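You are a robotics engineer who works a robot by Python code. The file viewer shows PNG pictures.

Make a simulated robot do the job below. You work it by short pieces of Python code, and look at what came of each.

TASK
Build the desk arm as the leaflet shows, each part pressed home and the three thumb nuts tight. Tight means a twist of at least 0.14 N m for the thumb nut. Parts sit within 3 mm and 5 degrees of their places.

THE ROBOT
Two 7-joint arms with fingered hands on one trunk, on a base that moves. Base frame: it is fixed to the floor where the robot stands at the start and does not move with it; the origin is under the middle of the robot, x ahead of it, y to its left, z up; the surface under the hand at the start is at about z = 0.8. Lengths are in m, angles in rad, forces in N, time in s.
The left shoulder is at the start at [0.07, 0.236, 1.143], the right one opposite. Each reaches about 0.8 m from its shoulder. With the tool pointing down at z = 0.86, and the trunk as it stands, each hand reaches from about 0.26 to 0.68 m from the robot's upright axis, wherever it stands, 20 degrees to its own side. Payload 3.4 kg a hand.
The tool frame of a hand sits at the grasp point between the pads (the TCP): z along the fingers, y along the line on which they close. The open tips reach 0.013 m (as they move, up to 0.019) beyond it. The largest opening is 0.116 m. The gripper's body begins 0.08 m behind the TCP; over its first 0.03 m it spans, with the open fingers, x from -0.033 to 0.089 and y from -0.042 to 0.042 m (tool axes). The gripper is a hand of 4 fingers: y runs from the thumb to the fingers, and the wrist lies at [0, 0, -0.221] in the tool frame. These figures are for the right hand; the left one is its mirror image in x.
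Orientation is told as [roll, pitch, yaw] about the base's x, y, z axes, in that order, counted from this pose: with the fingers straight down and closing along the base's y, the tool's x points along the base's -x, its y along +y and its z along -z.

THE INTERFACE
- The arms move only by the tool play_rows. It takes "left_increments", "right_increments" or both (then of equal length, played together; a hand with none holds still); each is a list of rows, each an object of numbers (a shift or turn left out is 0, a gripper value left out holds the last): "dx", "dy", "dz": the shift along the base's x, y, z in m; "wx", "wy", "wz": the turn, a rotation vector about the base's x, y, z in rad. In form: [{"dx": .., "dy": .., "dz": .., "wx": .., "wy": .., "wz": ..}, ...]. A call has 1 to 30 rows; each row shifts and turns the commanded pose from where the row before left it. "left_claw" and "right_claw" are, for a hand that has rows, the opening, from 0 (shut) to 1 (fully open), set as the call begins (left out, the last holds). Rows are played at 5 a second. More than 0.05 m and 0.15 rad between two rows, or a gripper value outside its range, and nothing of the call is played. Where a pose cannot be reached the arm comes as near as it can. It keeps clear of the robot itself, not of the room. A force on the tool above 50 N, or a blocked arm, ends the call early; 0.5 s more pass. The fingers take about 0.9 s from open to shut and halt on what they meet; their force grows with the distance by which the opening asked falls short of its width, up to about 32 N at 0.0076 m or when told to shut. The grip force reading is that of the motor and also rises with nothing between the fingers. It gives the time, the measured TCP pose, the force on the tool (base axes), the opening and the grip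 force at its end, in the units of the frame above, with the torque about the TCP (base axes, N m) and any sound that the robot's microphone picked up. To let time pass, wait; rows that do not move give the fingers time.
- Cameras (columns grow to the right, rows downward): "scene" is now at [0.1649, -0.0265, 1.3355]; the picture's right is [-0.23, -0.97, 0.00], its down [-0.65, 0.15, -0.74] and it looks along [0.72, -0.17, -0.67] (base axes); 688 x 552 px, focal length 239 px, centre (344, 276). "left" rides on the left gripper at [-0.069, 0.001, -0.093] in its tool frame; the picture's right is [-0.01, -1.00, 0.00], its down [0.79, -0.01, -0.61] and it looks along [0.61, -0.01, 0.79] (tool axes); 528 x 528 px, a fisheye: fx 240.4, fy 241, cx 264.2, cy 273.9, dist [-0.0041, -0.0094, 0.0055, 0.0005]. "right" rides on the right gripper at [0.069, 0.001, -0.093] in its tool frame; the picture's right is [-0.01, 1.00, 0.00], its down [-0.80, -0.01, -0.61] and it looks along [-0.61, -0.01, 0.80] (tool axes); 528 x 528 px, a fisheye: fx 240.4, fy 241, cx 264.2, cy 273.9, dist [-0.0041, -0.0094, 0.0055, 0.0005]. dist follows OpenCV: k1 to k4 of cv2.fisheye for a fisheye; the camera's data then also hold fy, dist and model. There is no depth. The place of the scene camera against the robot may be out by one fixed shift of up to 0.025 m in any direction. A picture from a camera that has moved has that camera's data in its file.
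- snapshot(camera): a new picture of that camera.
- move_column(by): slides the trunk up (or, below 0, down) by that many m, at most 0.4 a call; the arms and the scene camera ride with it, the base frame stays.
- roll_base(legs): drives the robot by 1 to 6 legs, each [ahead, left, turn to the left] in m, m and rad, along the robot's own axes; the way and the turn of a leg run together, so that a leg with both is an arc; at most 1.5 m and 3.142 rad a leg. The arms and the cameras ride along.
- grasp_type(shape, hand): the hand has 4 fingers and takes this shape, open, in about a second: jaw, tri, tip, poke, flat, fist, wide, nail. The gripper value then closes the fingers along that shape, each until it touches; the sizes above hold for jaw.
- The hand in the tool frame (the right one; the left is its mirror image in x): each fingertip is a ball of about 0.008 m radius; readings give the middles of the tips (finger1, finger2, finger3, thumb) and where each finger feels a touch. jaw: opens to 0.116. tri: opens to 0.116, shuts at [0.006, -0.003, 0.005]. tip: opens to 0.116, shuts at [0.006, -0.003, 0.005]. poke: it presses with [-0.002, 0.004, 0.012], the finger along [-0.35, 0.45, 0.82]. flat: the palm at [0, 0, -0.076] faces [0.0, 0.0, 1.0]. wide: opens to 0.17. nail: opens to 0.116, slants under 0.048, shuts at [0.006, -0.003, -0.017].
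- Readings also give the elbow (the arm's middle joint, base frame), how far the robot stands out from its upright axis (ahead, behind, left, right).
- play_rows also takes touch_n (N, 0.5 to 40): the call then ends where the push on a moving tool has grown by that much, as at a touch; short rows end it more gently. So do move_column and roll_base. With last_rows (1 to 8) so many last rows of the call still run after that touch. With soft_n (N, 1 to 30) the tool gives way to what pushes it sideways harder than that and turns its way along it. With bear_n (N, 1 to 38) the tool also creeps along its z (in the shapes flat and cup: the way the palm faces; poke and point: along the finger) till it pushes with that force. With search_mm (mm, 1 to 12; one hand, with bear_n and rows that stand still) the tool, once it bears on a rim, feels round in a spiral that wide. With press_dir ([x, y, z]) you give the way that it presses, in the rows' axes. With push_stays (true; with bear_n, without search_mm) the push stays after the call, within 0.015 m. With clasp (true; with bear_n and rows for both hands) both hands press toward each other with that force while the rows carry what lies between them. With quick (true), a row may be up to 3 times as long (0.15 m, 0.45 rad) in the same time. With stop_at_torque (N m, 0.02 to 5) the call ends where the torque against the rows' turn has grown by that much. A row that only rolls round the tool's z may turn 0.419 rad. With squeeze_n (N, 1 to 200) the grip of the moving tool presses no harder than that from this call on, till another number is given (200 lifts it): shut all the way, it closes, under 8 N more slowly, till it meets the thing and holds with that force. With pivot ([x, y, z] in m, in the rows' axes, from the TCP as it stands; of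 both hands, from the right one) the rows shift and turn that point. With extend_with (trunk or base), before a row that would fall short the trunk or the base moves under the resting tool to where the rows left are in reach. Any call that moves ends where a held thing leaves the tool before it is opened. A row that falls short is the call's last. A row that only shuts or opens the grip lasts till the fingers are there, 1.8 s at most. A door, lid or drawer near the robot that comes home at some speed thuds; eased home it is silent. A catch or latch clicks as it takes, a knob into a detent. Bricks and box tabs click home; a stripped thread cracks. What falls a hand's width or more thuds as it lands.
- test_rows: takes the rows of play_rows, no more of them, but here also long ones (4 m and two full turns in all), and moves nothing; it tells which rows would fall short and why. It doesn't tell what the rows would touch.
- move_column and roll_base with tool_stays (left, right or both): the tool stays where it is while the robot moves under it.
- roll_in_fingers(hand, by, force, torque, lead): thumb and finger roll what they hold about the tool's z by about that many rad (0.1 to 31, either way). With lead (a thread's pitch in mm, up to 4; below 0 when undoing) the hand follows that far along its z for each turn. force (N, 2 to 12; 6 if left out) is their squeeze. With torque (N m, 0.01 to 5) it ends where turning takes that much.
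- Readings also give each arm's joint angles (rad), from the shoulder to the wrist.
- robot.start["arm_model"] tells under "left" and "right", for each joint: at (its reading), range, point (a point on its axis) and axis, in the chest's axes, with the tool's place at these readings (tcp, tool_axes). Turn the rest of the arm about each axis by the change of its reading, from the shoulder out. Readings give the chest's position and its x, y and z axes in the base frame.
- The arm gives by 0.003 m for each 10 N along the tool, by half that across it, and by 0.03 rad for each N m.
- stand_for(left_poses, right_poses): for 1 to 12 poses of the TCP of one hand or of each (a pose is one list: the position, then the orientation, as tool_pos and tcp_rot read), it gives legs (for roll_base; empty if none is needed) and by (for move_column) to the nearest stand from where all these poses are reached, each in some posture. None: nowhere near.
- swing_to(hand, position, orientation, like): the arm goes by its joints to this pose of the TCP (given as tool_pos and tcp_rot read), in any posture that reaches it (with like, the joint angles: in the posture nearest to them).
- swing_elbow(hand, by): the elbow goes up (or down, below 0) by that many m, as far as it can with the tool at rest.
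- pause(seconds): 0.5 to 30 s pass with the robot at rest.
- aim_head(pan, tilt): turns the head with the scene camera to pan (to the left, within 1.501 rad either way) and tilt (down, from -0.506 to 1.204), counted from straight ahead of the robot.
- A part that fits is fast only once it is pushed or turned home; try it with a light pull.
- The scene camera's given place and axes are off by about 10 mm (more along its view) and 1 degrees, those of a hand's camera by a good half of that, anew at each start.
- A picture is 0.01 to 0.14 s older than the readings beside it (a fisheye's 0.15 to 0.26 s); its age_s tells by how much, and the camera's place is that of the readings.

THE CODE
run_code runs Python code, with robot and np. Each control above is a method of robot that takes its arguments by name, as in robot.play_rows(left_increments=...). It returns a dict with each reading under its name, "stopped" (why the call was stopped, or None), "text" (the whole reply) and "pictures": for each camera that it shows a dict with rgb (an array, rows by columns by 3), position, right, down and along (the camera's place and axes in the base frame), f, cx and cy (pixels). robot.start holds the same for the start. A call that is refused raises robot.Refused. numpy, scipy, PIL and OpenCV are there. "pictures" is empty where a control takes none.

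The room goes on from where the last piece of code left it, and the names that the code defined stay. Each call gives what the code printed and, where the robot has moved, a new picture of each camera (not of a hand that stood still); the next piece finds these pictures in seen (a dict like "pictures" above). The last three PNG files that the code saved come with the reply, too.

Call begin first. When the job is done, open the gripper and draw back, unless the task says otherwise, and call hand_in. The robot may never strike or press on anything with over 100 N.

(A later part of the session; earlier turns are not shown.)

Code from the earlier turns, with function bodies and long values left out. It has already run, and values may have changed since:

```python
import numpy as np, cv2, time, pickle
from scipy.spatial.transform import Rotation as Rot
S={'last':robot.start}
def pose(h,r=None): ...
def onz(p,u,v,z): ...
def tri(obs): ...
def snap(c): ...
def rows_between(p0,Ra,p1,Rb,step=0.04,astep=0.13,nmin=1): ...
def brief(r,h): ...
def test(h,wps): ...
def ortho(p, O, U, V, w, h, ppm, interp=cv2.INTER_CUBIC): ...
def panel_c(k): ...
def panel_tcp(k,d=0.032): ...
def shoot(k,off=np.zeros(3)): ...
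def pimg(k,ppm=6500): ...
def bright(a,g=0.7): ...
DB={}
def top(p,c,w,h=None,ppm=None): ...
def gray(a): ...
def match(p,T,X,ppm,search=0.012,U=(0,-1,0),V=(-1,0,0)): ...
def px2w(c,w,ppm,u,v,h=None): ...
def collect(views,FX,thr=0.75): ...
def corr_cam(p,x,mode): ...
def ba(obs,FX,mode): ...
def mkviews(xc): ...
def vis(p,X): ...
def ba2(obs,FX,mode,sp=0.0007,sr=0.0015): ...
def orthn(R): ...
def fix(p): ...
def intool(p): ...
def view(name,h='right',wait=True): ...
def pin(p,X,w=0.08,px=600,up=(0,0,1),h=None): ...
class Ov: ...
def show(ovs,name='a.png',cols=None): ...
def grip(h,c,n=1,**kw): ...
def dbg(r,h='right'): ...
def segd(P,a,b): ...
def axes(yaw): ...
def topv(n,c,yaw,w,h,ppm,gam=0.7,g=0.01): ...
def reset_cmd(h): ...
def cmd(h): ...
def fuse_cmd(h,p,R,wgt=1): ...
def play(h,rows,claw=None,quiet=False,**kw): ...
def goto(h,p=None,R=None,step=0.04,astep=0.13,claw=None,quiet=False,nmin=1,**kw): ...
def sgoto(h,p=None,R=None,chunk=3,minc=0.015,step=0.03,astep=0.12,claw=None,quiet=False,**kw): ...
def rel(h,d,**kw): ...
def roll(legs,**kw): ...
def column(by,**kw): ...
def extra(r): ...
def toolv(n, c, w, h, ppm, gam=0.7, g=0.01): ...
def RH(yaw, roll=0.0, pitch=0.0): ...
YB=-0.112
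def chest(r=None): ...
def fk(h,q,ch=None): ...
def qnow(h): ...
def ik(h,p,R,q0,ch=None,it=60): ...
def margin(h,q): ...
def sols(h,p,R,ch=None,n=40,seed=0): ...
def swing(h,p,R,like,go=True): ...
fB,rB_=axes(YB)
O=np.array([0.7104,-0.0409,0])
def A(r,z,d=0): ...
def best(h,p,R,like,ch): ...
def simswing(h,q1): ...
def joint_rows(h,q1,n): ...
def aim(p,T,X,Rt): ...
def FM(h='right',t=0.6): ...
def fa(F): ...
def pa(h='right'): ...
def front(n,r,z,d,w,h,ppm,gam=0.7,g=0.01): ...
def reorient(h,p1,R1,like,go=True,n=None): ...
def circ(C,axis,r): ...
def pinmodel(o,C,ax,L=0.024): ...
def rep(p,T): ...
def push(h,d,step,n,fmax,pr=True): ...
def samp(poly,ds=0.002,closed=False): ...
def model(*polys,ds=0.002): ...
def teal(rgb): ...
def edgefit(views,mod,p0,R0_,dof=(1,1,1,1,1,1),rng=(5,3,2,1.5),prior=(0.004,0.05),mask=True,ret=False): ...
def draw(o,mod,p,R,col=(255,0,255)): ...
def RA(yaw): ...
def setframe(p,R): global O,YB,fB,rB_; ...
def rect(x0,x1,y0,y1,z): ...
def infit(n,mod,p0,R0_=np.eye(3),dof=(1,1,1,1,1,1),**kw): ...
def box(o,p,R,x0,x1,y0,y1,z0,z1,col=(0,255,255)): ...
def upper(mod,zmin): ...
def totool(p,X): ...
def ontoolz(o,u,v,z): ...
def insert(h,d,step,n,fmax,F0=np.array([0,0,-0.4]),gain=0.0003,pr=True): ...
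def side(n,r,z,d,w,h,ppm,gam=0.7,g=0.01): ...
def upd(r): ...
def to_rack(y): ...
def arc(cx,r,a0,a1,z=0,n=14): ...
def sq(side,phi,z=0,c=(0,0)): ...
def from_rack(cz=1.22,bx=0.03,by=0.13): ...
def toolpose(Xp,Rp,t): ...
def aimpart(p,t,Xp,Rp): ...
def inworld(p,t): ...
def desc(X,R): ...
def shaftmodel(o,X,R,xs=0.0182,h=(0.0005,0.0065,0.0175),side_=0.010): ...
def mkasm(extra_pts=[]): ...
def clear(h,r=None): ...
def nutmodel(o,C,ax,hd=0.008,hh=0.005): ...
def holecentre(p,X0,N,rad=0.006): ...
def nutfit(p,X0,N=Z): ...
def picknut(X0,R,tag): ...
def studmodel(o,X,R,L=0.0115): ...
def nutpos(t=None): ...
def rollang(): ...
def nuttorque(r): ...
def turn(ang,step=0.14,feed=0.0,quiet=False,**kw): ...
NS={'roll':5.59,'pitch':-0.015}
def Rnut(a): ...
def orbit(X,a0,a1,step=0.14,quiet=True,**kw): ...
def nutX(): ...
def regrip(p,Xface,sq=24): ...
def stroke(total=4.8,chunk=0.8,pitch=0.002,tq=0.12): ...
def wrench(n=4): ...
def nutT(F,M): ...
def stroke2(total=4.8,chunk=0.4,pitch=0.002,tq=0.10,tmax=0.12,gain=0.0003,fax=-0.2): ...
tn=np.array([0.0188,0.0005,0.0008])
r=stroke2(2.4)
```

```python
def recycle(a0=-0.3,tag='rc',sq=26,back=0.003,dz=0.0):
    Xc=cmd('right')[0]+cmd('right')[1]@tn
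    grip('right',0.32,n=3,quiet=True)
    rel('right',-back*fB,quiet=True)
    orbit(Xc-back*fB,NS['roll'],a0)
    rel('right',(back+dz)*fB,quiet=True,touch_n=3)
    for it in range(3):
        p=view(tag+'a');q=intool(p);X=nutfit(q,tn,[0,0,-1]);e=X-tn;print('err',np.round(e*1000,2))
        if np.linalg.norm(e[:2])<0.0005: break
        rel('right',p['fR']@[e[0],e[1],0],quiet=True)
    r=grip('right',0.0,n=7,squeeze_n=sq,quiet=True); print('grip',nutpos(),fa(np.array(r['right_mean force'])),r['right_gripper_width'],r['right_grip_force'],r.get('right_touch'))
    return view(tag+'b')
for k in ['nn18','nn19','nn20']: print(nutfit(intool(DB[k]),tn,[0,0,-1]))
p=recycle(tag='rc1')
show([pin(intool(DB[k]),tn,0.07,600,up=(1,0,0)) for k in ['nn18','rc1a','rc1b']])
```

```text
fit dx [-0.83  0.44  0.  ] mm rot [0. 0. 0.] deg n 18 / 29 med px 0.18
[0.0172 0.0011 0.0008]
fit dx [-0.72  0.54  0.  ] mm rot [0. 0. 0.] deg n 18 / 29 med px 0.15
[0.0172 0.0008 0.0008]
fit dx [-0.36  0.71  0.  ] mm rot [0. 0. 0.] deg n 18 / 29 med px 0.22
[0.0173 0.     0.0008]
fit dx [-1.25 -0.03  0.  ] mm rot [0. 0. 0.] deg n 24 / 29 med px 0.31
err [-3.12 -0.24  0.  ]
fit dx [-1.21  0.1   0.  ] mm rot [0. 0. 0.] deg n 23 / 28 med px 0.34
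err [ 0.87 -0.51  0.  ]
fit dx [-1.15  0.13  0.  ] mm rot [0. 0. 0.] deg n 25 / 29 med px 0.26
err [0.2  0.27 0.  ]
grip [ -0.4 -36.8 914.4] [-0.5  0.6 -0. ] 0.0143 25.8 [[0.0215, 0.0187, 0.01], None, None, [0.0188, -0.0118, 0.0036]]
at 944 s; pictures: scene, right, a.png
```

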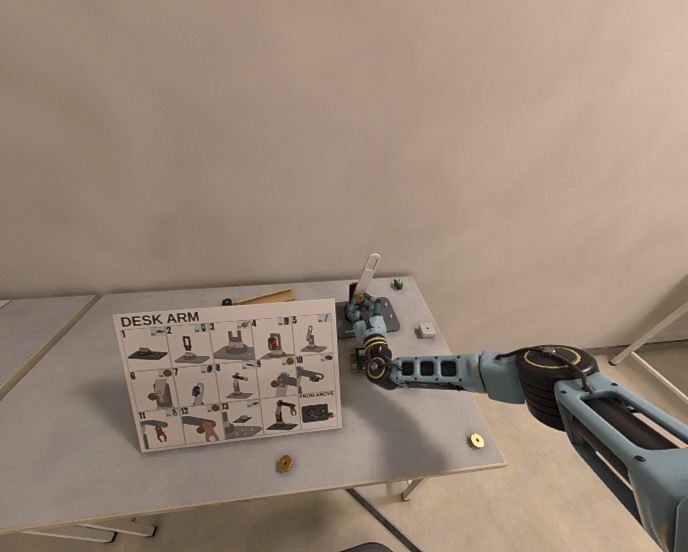

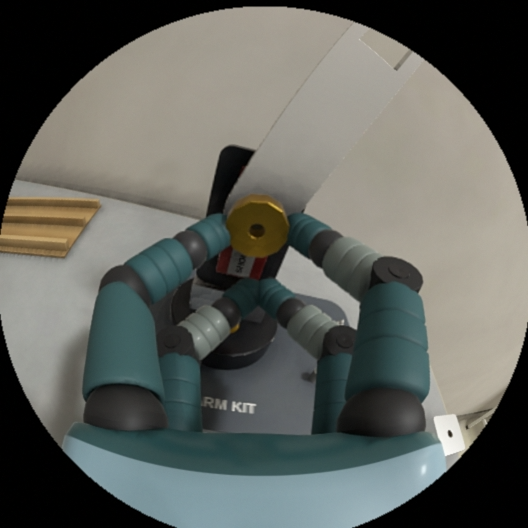

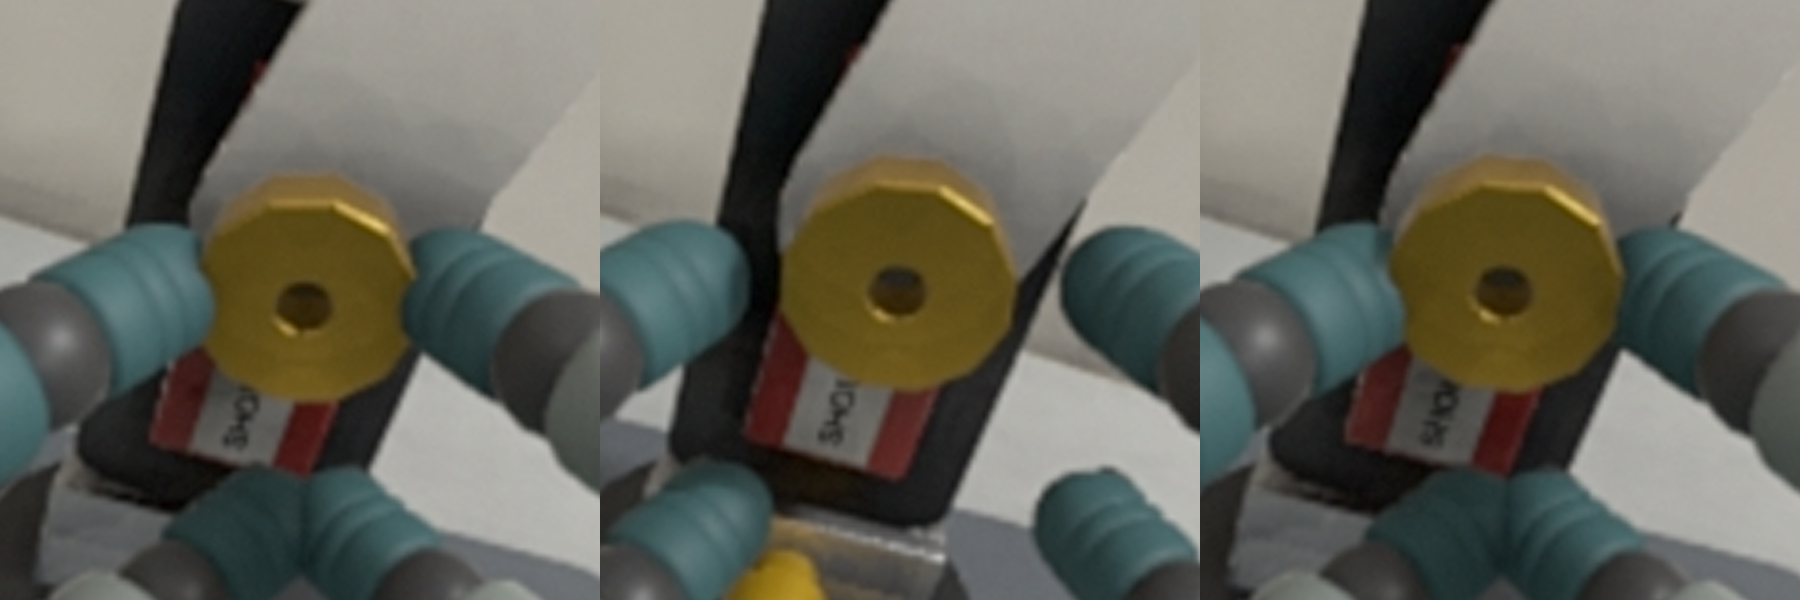

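```python
grip('right',0.32,n=3,quiet=True)
rel('right',-0.0022*fB+np.array([0,0,0.0022]),quiet=True)
p=view('rc1c');print(nutpos())
def gon(Rr=0.013,z=0,n=12):
    t=np.arange(n+1)*2*np.pi/n;return np.c_[Rr*np.cos(t),Rr*np.sin(t),np.full(n+1,z)].tolist()
def nut12(p,X0,Rr=0.013,th=0.008,pr=True):
    """12-gon outline fit in tool frame: front face on the side away from the camera, back face on the camera's side"""
    import io,contextlib
    q=intool(p);X0=holecentre(q,np.asarray(X0,float),[0,0,-1]);best=None
    for ph in np.radians([0,7.5,15,22.5]):
        Rz=Rot.from_euler('z',ph).as_matrix()
        a,b=model(gon(Rr),ds=0.001);k=(a@Rz.T)[:,0]<0.005;a2,b2=model(gon(Rr,th),ds=0.001);k2=(a2@Rz.T)[:,0]>0.007
        mod=(np.vstack([a[k],a2[k2]]),np.vstack([b[k],b2[k2]]))
        s=io.StringIO()
        with contextlib.redirect_stdout(s): X,R=edgefit([q],mod,X0,Rz,(1,1,1,0,0,1),rng=(3,2,1.5,1.5),prior=(0.01,0.3))
        e=float(s.getvalue().split()[-1])
        if best is None or e<best[0]: best=(e,X,R,s.getvalue())
    if pr: print('nut12',np.round(best[1]*1000,2),'phase',round(np.degrees(Rot.from_matrix(best[2]).as_rotvec()[2])%30,1),best[3].strip()[-28:])
    return best[1],best[2]
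ovs=[]
for k in ['nn9','nn16','nn18','nn20','rc1a','rc1c']:
    X,R=nut12(DB[k],tn);o=pin(intool(DB[k]),tn,0.04,600,up=(1,0,0));o.line(X+np.array(gon())@R.T);o.line(X+np.array(gon(z=0.008))@R.T,(0,255,255));ovs.append(o)
    Xw_=DB[k]['fp']+DB[k]['fR']@X-O;print(k,np.round(np.array([Xw_@rB_,Xw_@fB,Xw_[2]])*1000,1))
show(ovs,cols=3)
```

```text
[  0.1 -41.  918.2]
nut12 [19.65  0.53 -0.45] phase 7.7 2] deg n 55 / 79 med px 0.04
nn9 [168.1  19.9 816.4]
nut12 [20.98  0.49 -1.76] phase 3.4 1] deg n 78 / 78 med px 0.11
nn16 [ -0.4 -44.5 919. ]
nut12 [20.35  1.11 -3.83] phase 13.6 9] deg n 57 / 80 med px 0.07
nn18 [ -0.7 -44.2 918.7]
nut12 [21.12  0.53 -4.79] phase 16.5 3] deg n 55 / 79 med px 0.06
nn20 [ -1.3 -44.8 917.8]
nut12 [23.04  0.4  -5.45] phase 21.1 9] deg n 79 / 79 med px 0.09
rc1a [ -0.6 -44.5 919.4]
nut12 [20.48 -0.18 -3.28] phase 20.9 85] deg n 79 / 80 med px 0.1
rc1c [ -0.6 -44.8 919.1]
at 946 s; pictures: scene, right, a.png
```

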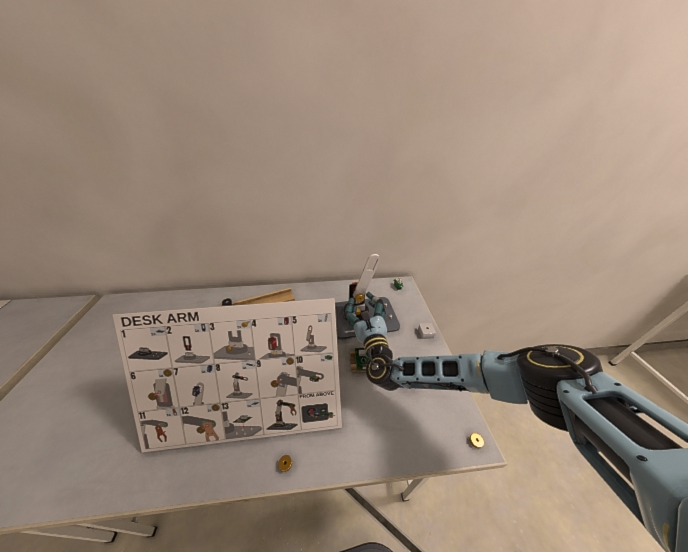

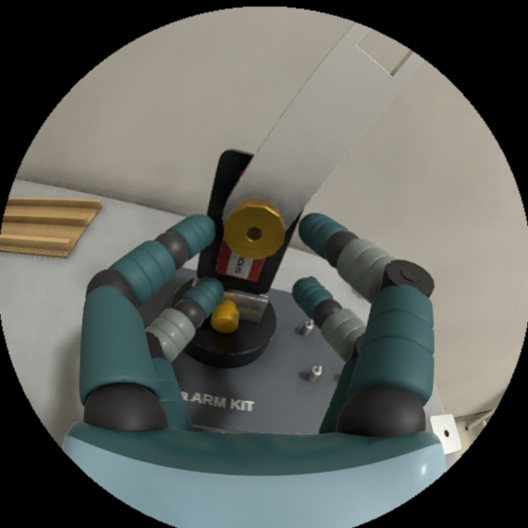

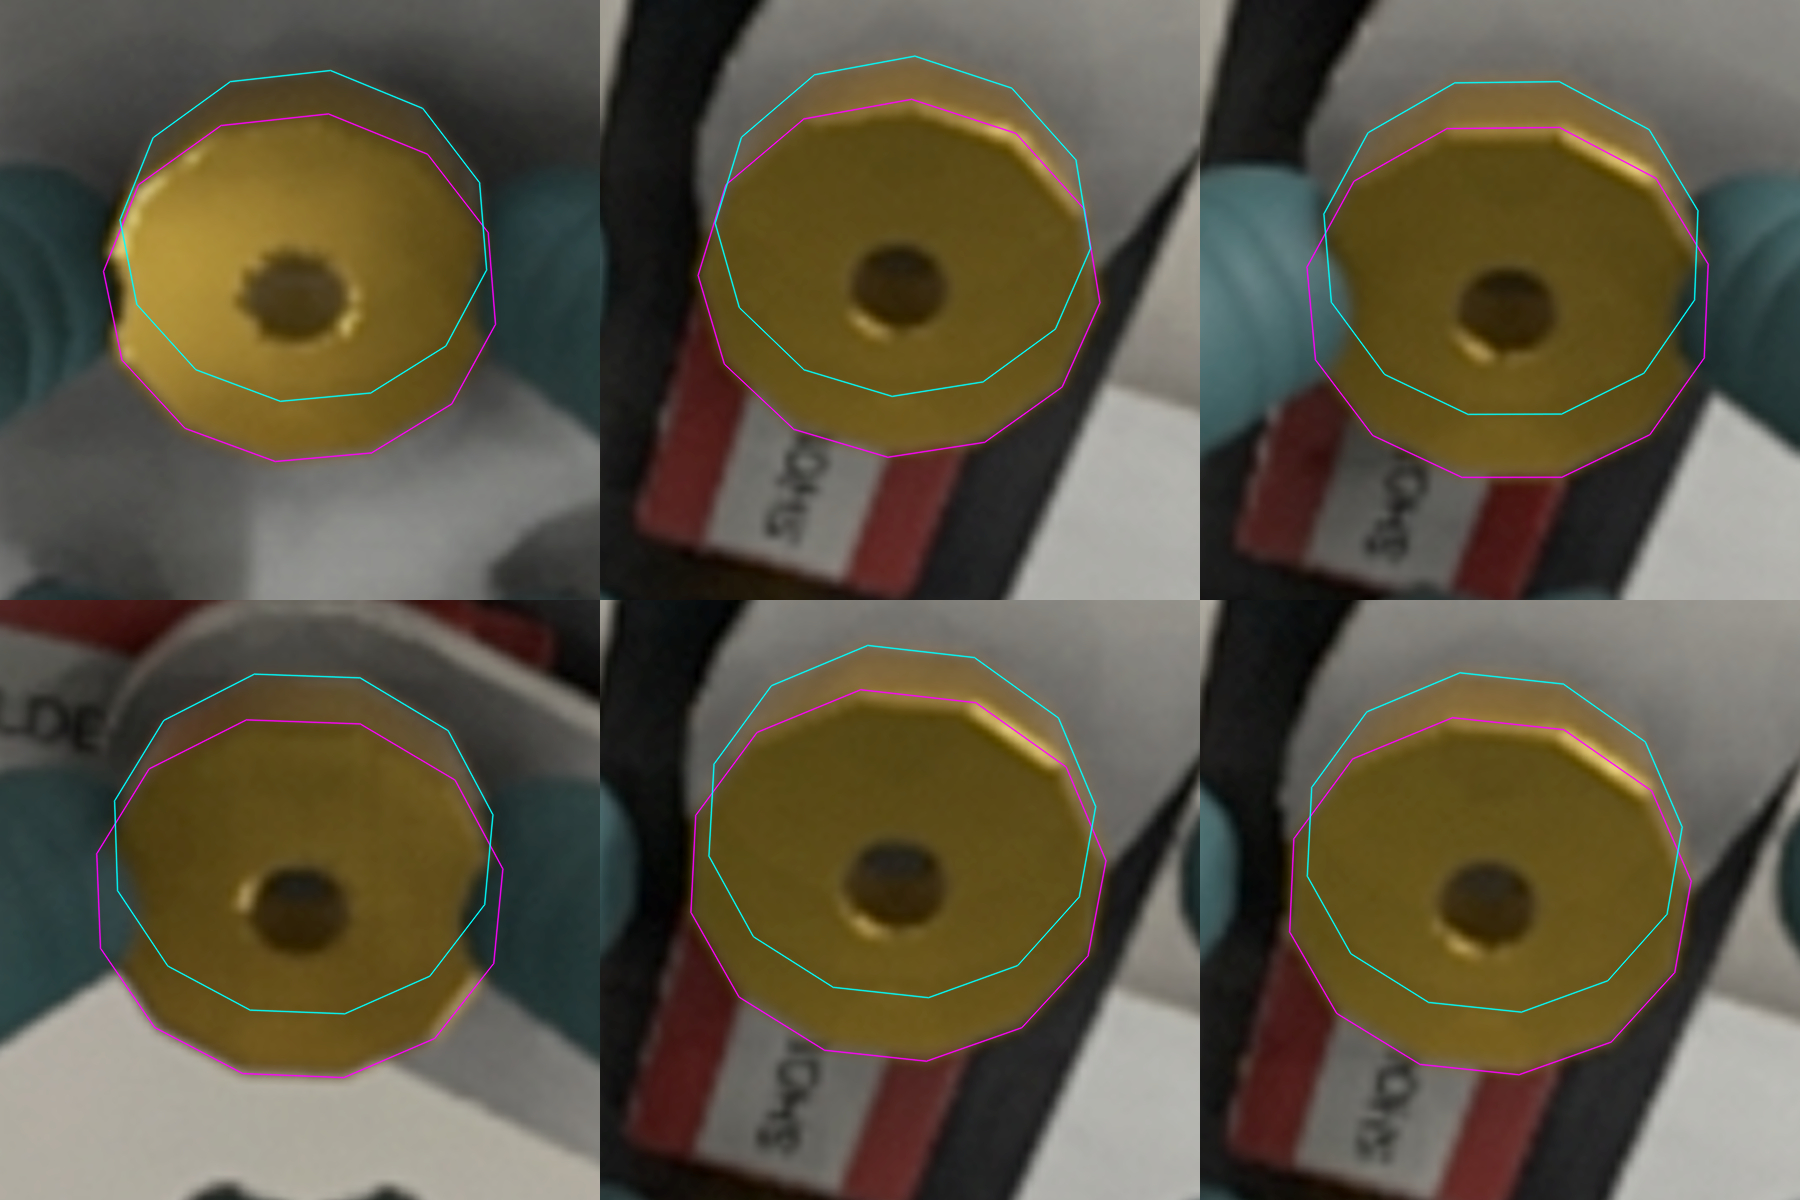

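```python
RN=0.0134
tn=np.array([0.0190,0.0004,0.0005])
def wpos(p,X):
    d=p['fp']+p['fR']@X-O;return np.round(np.array([d@rB_,d@fB,d[2]])*1000,1)
def alignnut(tag,sq=26,n=3):
    for it in range(n):
        p=view(tag+'a');X,R=nut12(p,tn,RN,pr=False);e=X-tn;print('err',np.round(e*1000,2),'world',wpos(p,X),'phase',round(np.degrees(Rot.from_matrix(R).as_rotvec()[2])%30,1))
        assert np.linalg.norm(e)<0.008
        if np.linalg.norm(e[:2])<0.0005 and abs(e[2])<0.0008: break
        rel('right',p['fR']@e,quiet=True,touch_n=3)
    r=grip('right',0.0,n=7,squeeze_n=sq,quiet=True); print('grip',nutpos(),fa(np.array(r['right_mean force'])),r['right_gripper_width'],r['right_grip_force'],r.get('right_touch'))
    return view(tag+'b')
def recycle(a0=-0.3,tag='rc',sq=26,back=0.003):
    Xc=cmd('right')[0]+cmd('right')[1]@tn
    grip('right',0.32,n=3,quiet=True)
    rel('right',-back*fB,quiet=True)
    orbit(Xc-back*fB,NS['roll'],a0)
    return alignnut(tag,sq)
p=alignnut('rc2')
r=stroke2(4.8,pitch=0.0012)
```

```text
err [ 0.16 -0.62 -1.09] world [ -0.4 -42.2 917.8] phase 20.8
err [ 0.98 -0.44 -0.25] world [  0.3 -41.1 918.1] phase 20.9
err [-0.69 -0.05 -0.1 ] world [ -0.6 -42.4 917.8] phase 22.1
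grip [ -1.8 -40.7 917. ] [-0.1  0.1 -0. ] 0.0137 26.2 [[0.0186, 0.0129, 0.0043], None, None, [0.0191, -0.0121, 0.0034]]
roll 0.10 [ -2.7 -40.7 916.9] Ft [0.3 1.  0.7] T -0.020 w 0.0137 [[18.3, 13.1, 3.8], [19.6, -11.7, 3.6]]  
roll 0.50 [ -0.  -41.7 917.1] Ft [-0.3  0.1  0.9] T 0.007 w 0.0138 [[17.6, 12.9, 4.1], [18.7, -12.2, 3.0]]  
roll 0.90 [ -0.8 -40.4 917.8] Ft [-0.5  1.   0.8] T 0.001 w 0.0138 [[18.6, 13.2, 3.6], [19.2, -11.7, 3.0]]  
roll 1.30 [ -0.5 -41.2 917.4] Ft [0.3 0.9 0.5] T -0.006 w 0.0138 [[17.5, 12.7, 3.7], [18.7, -12.2, 2.7]]  
roll 1.70 [ -1.4 -40.5 917.9] Ft [-0.1  0.1  0.2] T -0.032 w 0.0138 [[17.9, 12.7, 3.9], [18.7, -11.9, 3.3]]  
roll 2.10 [ -1.  -41.  917.2] Ft [-0.3 -0.1 -0.1] T 0.004 w 0.0138 [[18.5, 13.7, 4.2], [19.4, -11.8, 2.9]]  
roll 2.50 [ -1.2 -39.6 917.6] Ft [ 0.5  0.1 -0.1] T 0.028 w 0.0138 [[17.5, 12.8, 3.5], [18.9, -11.6, 3.7]]  
roll 2.90 [ -1.  -38.9 916.1] Ft [ 1.2 -0.   0.3] T -0.009 w 0.0137 [[17.8, 12.8, 3.7], [19.0, -12.1, 3.2]]  
roll 3.31 [ -1.3 -39.9 917.1] Ft [-0.5 -0.3  0.4] T -0.055 w 0.0137 [[18.2, 11.7, 3.9], [19.6, -12.0, 3.9]]  
roll 3.70 [ -0.8 -39.9 915.3] Ft [-1.5  0.8  0.3] T -0.015 w 0.0136 [[18.2, 12.4, 4.2], [18.6, -13.5, 3.9]]  
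roll 4.10 [ -0.8 -39.9 916.8] Ft [-0.7  0.8 -0.4] T -0.036 w 0.0138 [[17.6, 12.3, 4.6], [19.7, -13.1, 4.4]]  
roll 4.50 [ -2.  -39.1 917.5] Ft [-0.3  0.8 -0.1] T -0.036 w 0.0138 [[18.3, 11.8, 4.9], [18.4, -12.9, 4.1]]
at 972 s; pictures: scene, right
```

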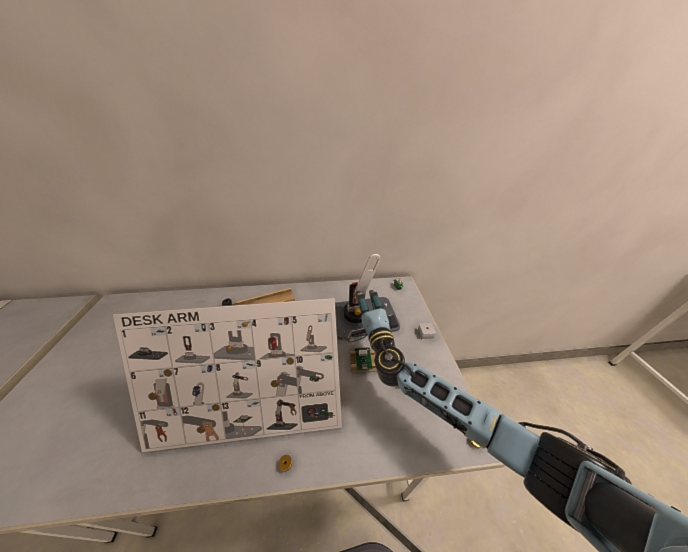

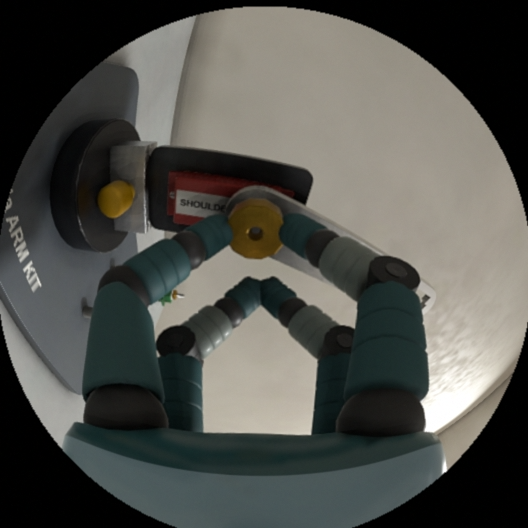

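```python
p=recycle(tag='rc3')
def bore(k):
    X,R=nut12(DB[k],tn,RN,pr=False);o=Ov(intool(DB[k]),X,[0,1,0],[-1,0,0],0.012,0.012,30000);im=o.raw.astype(float);im=np.clip(im/im.max()*330,0,255).astype(np.uint8);return im
show([bore(k) for k in ['nn16','rc1c','rc2a','rc3a']]+[pin(intool(DB[k]),tn,0.06,360,up=(1,0,0)) for k in ['nn16','rc1c','rc2a','rc3a']],cols=4)
```

```text
err [ 0.7  -0.58  1.29] world [ -0.5 -40.5 918. ] phase 25.5
err [-0.24  0.43 -0.31] world [ -0.7 -41.3 918. ] phase 25.2
grip [ -1.3 -38.8 917.6] [-0.4  0.2 -0.1] 0.0128 26.3 [[0.0191, 0.0126, 0.0041], None, None, [0.0176, -0.0122, 0.0038]]
at 987 s; pictures: scene, right, a.png
```

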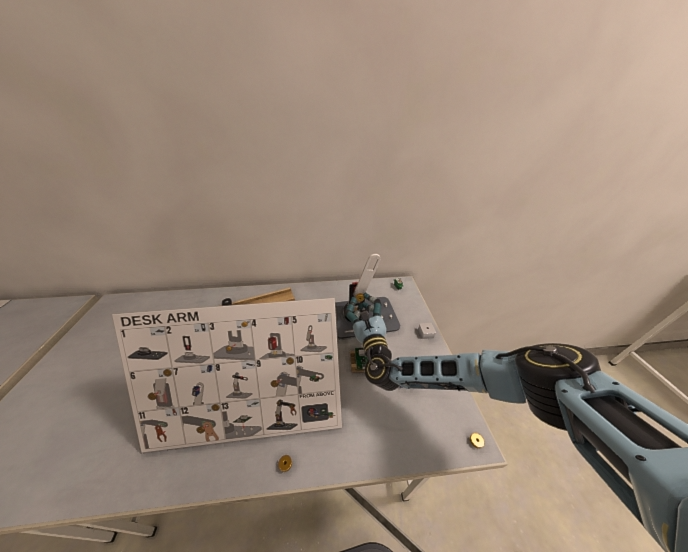

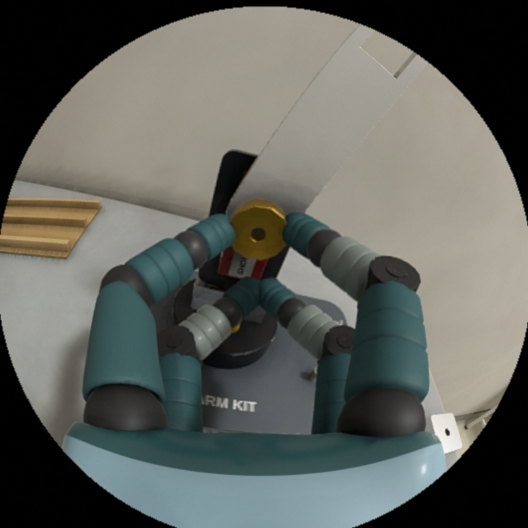

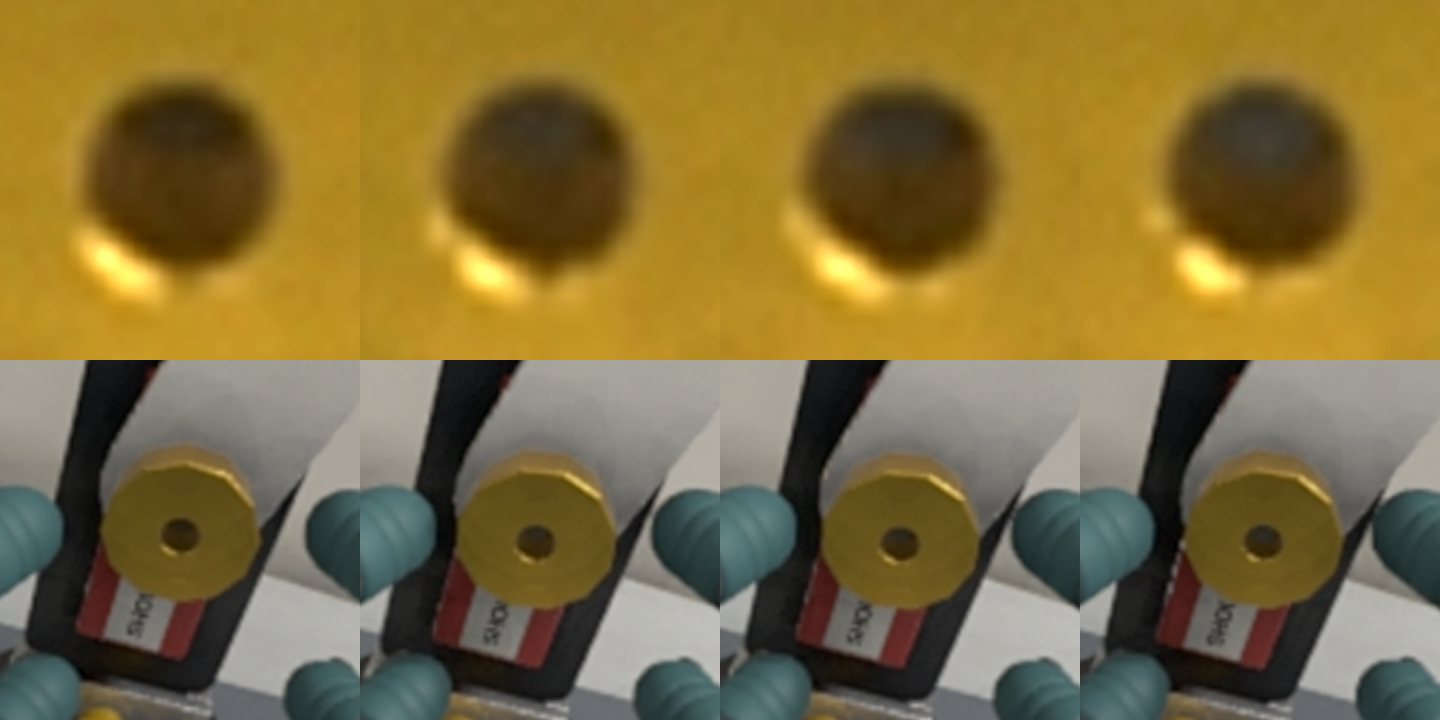

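```python
r=stroke2(4.8,pitch=0.0012)
if not r['stopped'] and NS['roll']>4.4:
    p=recycle(tag='rc4'); r=stroke2(4.8,pitch=0.0012)
print(wrench(3),nutT(*wrench(3)))
```

```text
roll 0.10 [ -1.4 -39.7 918.2] Ft [-0.  -0.1  2.4] T -0.018 w 0.0128 [[18.5, 13.3, 4.0], [18.0, -10.9, 4.2]]  
roll 0.50 [ -1.8 -39.  917.5] Ft [1.2 0.2 1. ] T -0.014 w 0.0131 [[18.6, 13.3, 3.7], [18.7, -12.1, 4.2]]  
roll 0.90 [ -0.3 -38.3 918.1] Ft [-0.6  1.5 -0. ] T -0.028 w 0.0131 [[18.7, 12.8, 3.6], [18.6, -10.7, 4.6]]  
roll 1.30 [ -0.5 -40.2 917. ] Ft [-0.1  0.7  0.9] T -0.031 w 0.0126 [[18.9, 13.1, 3.7], [17.5, -12.5, 3.9]]  
roll 1.70 [ -1.2 -38.3 916.2] Ft [0.8 1.1 0.7] T -0.030 w 0.0126 [[18.9, 12.9, 3.8], [17.0, -12.4, 3.3]]  
roll 2.10 [ -0.9 -38.3 917.2] Ft [ 0.7 -0.1  0.2] T -0.019 w 0.0126 [[18.8, 14.1, 4.0], [18.5, -11.7, 4.1]]  
roll 2.50 [ -1.4 -38.9 918.5] Ft [1.  0.1 0.3] T -0.032 w 0.0126 [[18.9, 13.2, 3.3], [17.9, -11.5, 3.7]]  
roll 2.89 [ -0.8 -37.8 917.5] Ft [ 1.4 -0.1  0.9] T 0.002 w 0.0126 [[19.0, 13.7, 3.8], [17.6, -12.0, 4.2]]  
roll 3.30 [ -1.6 -38.8 917. ] Ft [-1.4 -0.1 -0.2] T 0.001 w 0.0126 [[19.5, 12.7, 4.6], [19.4, -12.1, 3.4]]  
roll 3.70 [ -1.6 -39.5 916.5] Ft [0.1 0.2 0.2] T -0.045 w 0.0125 [[18.6, 12.5, 3.7], [18.6, -12.3, 3.5]]  
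roll 4.10 [ -1.8 -38.  917. ] Ft [ 0.3 -0.2  0.1] T -0.045 w 0.0125 [[18.4, 13.1, 4.5], [19.1, -12.5, 3.9]]  
roll 4.49 [ -0.8 -39.  916.9] Ft [-1.4  0.1 -0.4] T -0.134 w 0.0125 [[18.1, 12.9, 4.3], [19.1, -12.6, 3.7]] stopped in row 7 (right hand): the torque grew by the amount asked; the commanded pose is now the measured one 
(array([-0.33  , -1.5367,  0.5733]), array([-0.14  ,  0.02  , -0.0167])) -0.110867222055188
at 1008 s; pictures: scene, right
```

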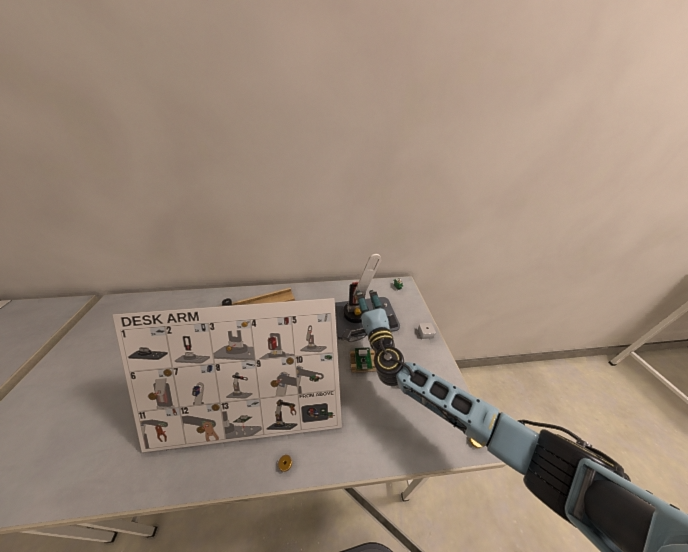

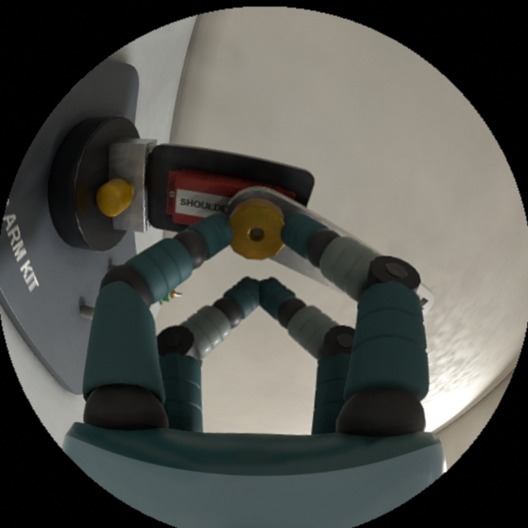

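```python
def tighten(target=0.2,step=0.03,nmax=14,gain=0.0003):
    lat=np.zeros(3)
    for i in range(nmax):
        a0=rollang();p,R=cmd('right');ax=R[:,2]
        rows=[dict(zip(['dx','dy','dz','wx','wy','wz'],map(float,np.r_[lat,ax*step])))]+[{}]*2
        r=play('right',rows,quiet=True,pivot=[float(x) for x in R@tn]);NS['roll']+=step
        F,M=wrench(4);T=nutT(F,M);r=S['last']
        tch=[np.round(np.array(t)*1000,1).tolist() for t in r.get('right_touch',[]) if t is not None]
        print('roll %.2f'%NS['roll'],nutpos(),'Ft',np.round(R.T@F,1),'T %.3f'%T,'w',r['right_gripper_width'],tch)
        if -T>target: break
        Fl=F-(F@ax)*ax;lat=np.clip(gain*Fl,-0.001,0.001)*(np.linalg.norm(Fl)>0.7)
    return T
view('nn21');T=tighten(0.195,nmax=8);view('nn22')
for k in ['nn21','nn22']: nut12(DB[k],tn,RN)
show([pin(intool(DB[k]),tn,0.07,600,up=(1,0,0)) for k in ['nn21','nn22']])
```

```text
roll 4.52 [ -0.5 -37.1 917.4] Ft [-0.8  0.6 -0.1] T -0.111 w 0.0125 [[18.2, 13.2, 4.1], [16.8, -11.7, 4.1]]
roll 4.55 [ -0.3 -38.2 916.9] Ft [-1.7 -0.2 -0.1] T -0.149 w 0.0125 [[18.5, 13.4, 3.7], [17.8, -12.6, 4.6]]
roll 4.58 [  0.1 -38.4 916.8] Ft [-1.3  0.2 -0.3] T -0.167 w 0.0125 [[18.0, 13.2, 4.0], [18.1, -12.6, 3.8]]
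roll 4.61 [  0.8 -38.4 917.9] Ft [-1.6  0.7  0. ] T -0.175 w 0.0125 [[18.1, 12.5, 4.3], [18.2, -12.6, 4.5]]
roll 4.64 [  1.1 -37.8 918.4] Ft [-2.6 -0.2 -0.2] T -0.210 w 0.0125 [[17.9, 12.7, 4.1], [18.5, -11.3, 4.0]]
nut12 [19.08  0.75 -0.83] phase 20.3 8] deg n 58 / 80 med px 0.07
nut12 [19.14  0.61 -0.69] phase 18.0 3] deg n 57 / 80 med px 0.06
at 1024 s; pictures: scene, right, a.png
```

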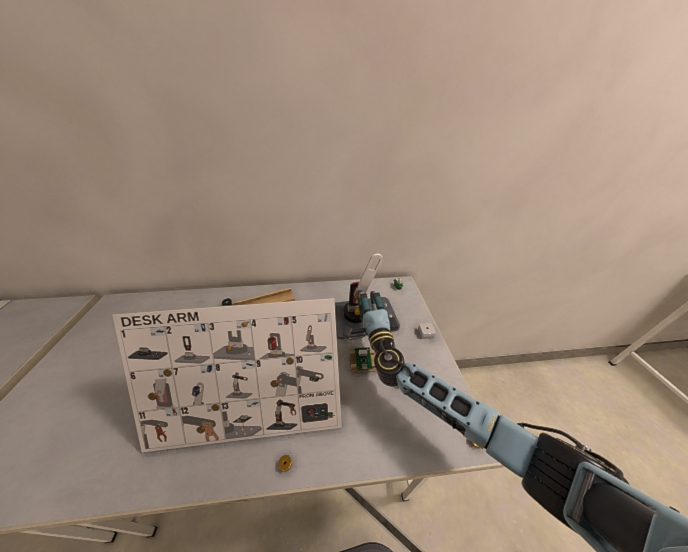

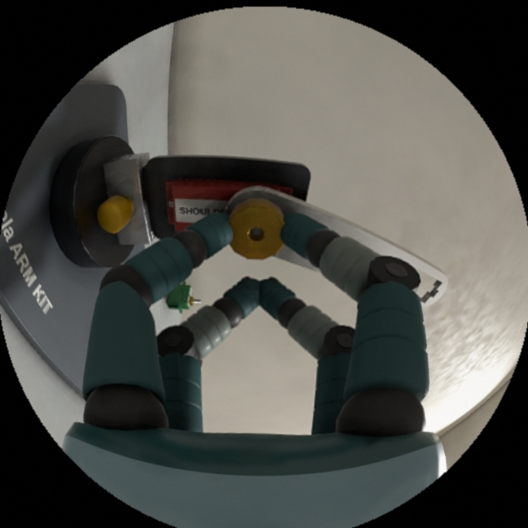

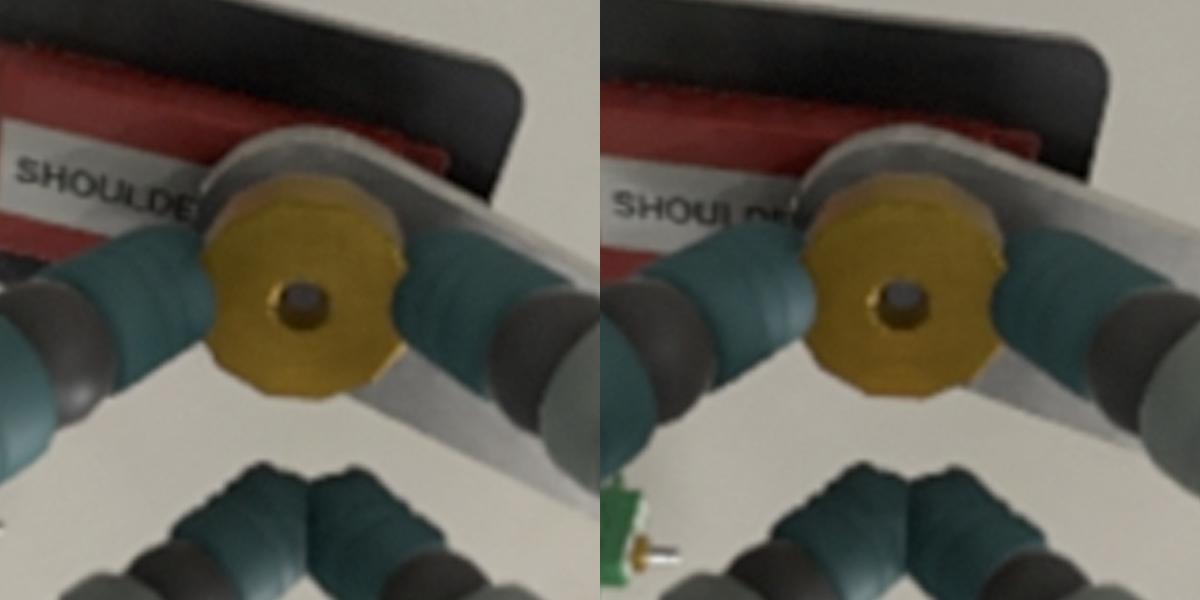

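```python
Xc=cmd('right')[0]+cmd('right')[1]@tn
grip('right',0.36,n=3)
rel('right',-0.03*fB,step=0.008,quiet=True)
orbit(Xc-0.05*fB+[0,0,0.03],NS['roll'],0.0,quiet=False)
view('a1')
sgoto('right',A(0.03,1.02,-0.07),RH(YB,0,0),claw=0.6)
view('a2')
show([front('a1',0.02,0.95,-0.024,0.16,0.26,3500),front('a2',0.02,0.95,-0.024,0.16,0.26,3500)])
```

```text
t=1026.0 right p=[0.6395, -0.0562, 0.9195] rpy=[1.589, -0.066, -1.617] F=[-0.7, -0.2, 0.4] M=[0.02, 0.02, 0.0] w=0.0414 g=0.1 stop=None left_mean force: [-0.07, -0.13, 0.15] | right_mean force: [-0.19, -0.7, -0.07] | right zturn: [1.396, -5.585]
t=1035.0 right p=[0.5895, -0.0343, 0.9293] rpy=[-3.109, 1.556, 0.001] F=[0.3, -0.6, -0.1] M=[0.02, 0.02, -0.03] w=0.0414 g=0.0 stop=None right zturn: [6.283, -0.873]
t=1037.2 right p=[0.6072, -0.064, 1.0193] rpy=[-2.146, 1.566, 0.963] F=[-0.3, 0.0, 0.1] M=[0.01, -0.04, 0.01] w=0.0696 g=0.1 stop=None right zturn: [6.283, -0.698] {'up': 0.37, 'fore': 0.09, 'hand': 0.069, 'cam': 0.096, 'wz': 0.163, 'aF': 0.216, 'aH': 0.11, 'aC': 0.117}
at 1038 s; pictures: scene, right, a.png
```

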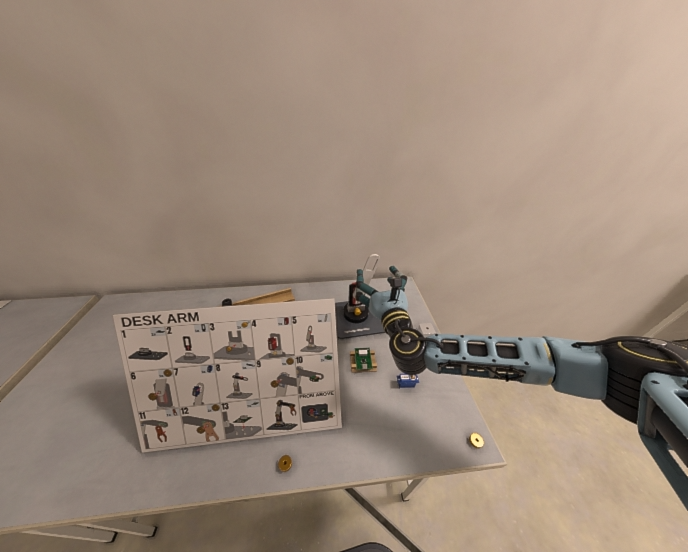

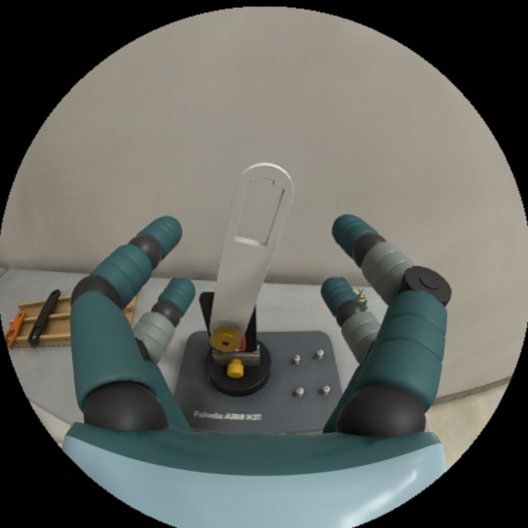

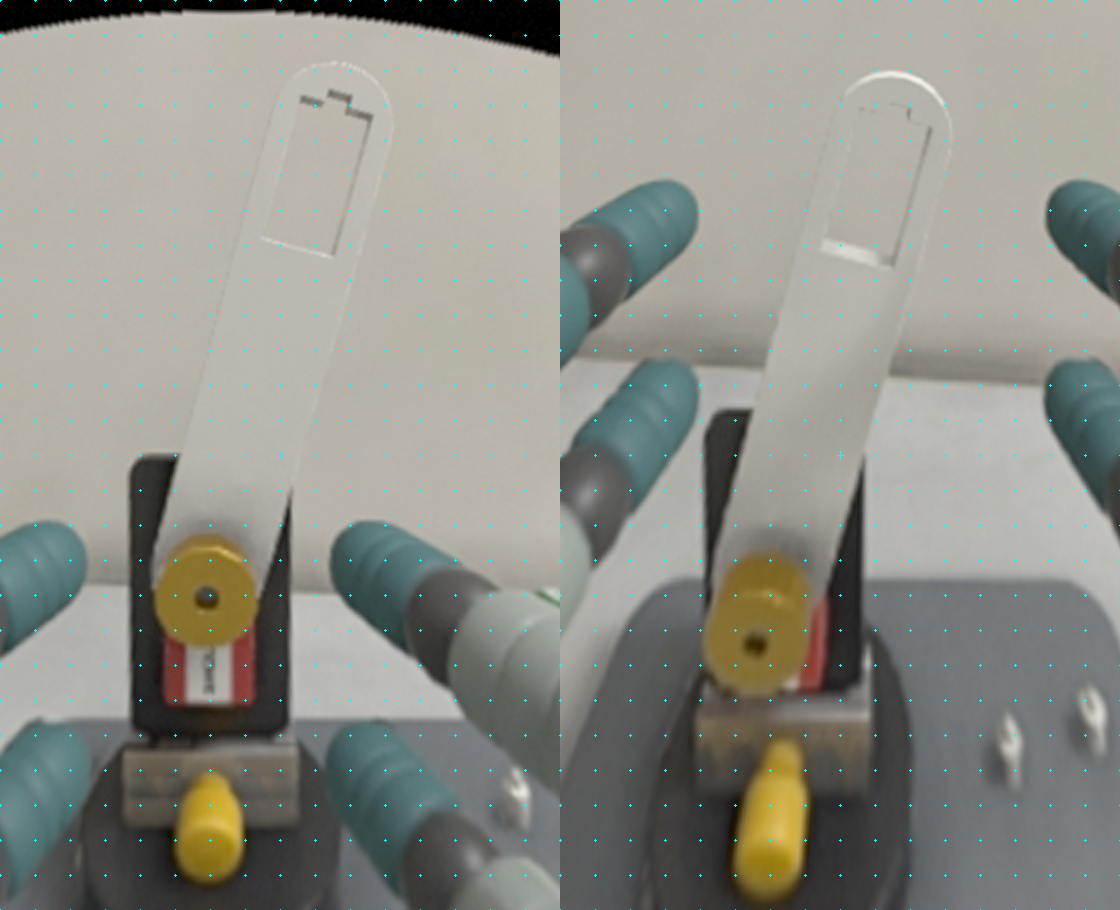

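```python
print([ (k,np.round(DB[k]['tp'],3).tolist()) for k in DB if 'tp' in DB[k] and DB[k]['tp'][0]>0.55 and abs(DB[k]['tp'][1])<0.13 and DB[k]['tp'][2]<1.1])
```

```text
[('v3', [0.635, -0.074, 0.927]), ('b1', [0.658, -0.069, 0.919]), ('b2', [0.719, -0.029, 0.922]), ('b3', [0.768, -0.0, 0.895]), ('b4', [0.698, -0.002, 0.895]), ('b5', [0.741, -0.079, 0.88]), ('p0', [0.731, -0.043, 0.955]), ('p1', [0.707, -0.04, 0.941]), ('p2', [0.705, -0.04, 0.926]), ('p3', [0.706, -0.042, 0.923]), ('p4', [0.706, -0.039, 0.902]), ('q1', [0.655, -0.034, 0.894]), ('q2', [0.647, -0.064, 0.889]), ('i1', [0.649, -0.034, 0.86]), ('i2', [0.667, -0.036, 0.861]), ('i3', [0.683, -0.037, 0.86]), ('i4', [0.692, -0.038, 0.861]), ('i5', [0.692, -0.039, 0.861]), ('i6', [0.685, -0.038, 0.861]), ('i7', [0.703, -0.038, 0.861]), ('j1', [0.67, -0.037, 0.89]), ('j2', [0.673, -0.107, 0.93]), ('j3', [0.692, -0.11, 0.98]), ('j4', [0.585, -0.126, 0.818]), ('j5', [0.6, -0.129, 0.9]), ('j6', [0.607, -0.079, 0.899]), ('s1', [0.662, -0.035, 0.895]), ('s2', [0.685, -0.035, 0.9]), ('s3', [0.698, -0.038, 0.9]), ('s4', [0.716, -0.038, 0.899]), ('s5', [0.666, -0.035, 0.899]), ('s6', [0.704, -0.128, 0.91]), ('s7', [0.675, -0.036, 0.882]), ('s8', [0.702, -0.037, 0.883]), ('s9', [0.665, -0.036, 0.88]), ('t1', [0.734, -0.039, 0.978]), ('t2', [0.734, -0.04, 0.968]), ('t3', [0.683, -0.036, 0.861]), ('t4', [0.694, -0.038, 0.861]), ('w4', [0.68, -0.056, 1.019]), ('w5', [0.685, -0.096, 0.988]), ('w6', [0.692, -0.055, 0.988]), ('w7', [0.705, -0.058, 0.988]), ('w8', [0.716, -0.057, 0.987]), ('x1', [0.664, -0.05, 0.951]), ('y1', [0.679, -0.035, 0.898]), ('y2', [0.725, -0.04, 0.9]), ('y3', [0.709, -0.039, 0.904]), ('y4', [0.617, -0.063, 0.935]), ('nn1', [0.796, -0.1, 0.866]), ('nn2', [0.799, -0.06, 0.848]), ('nn3', [0.806, -0.058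, 0.817]), ('nn4', [0.806, -0.058, 0.832]), ('z1', [0.592, -0.036, 0.897]), ('z2', [0.625, -0.036, 0.899]), ('z3', [0.639, -0.036, 0.9]), ('z4', [0.642, -0.042, 0.937]), ('z5', [0.632, -0.039, 0.9]), ('z6', [0.636, -0.042, 0.898]), ('nn13', [0.636, -0.058, 0.923]), ('nn14', [0.622, -0.056, 0.922]), ('nn15', [0.624, -0.041, 0.898]), ('nn16', [0.636, -0.04, 0.899]), ('nn17', [0.637, -0.04, 0.899]), ('nn18', [0.639, -0.04, 0.899]), ('nn19', [0.641, -0.021, 0.926]), ('nn20', [0.639, -0.054, 0.922]), ('rc1a', [0.64, -0.041, 0.897]), ('rc1b', [0.642, -0.041, 0.896]), ('rc1c', [0.638, -0.041, 0.9]), ('rc2a', [0.636, -0.039, 0.901]), ('rc2b', [0.638, -0.04, 0.899]), ('rc3a', [0.637, -0.04, 0.899]), ('rc3b', [0.64, -0.04, 0.899]), ('nn21', [0.639, -0.054, 0.921]), ('nn22', [0.64, -0.056, 0.919]), ('a1', [0.59, -0.034, 0.929]), ('a2', [0.607, -0.064, 1.019])]
at 1038 s; pictures: none, as the robot has not moved
```

```python
O_old=np.array([0.7275,-0.0393,0])
def pv(k,Oo): return pin(DB[k],np.array([Oo[0],Oo[1],0.845])-0.028*fB,0.09,450)
show([pv('j2',O_old),pv('j3',O_old),pv('x1',O_old),pv('y4',O),pv('z1',O),pv('a1',O),pv('a2',O),pv('nn22',O)],cols=4)
```

```text
at 1038 s; pictures: a.png
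```

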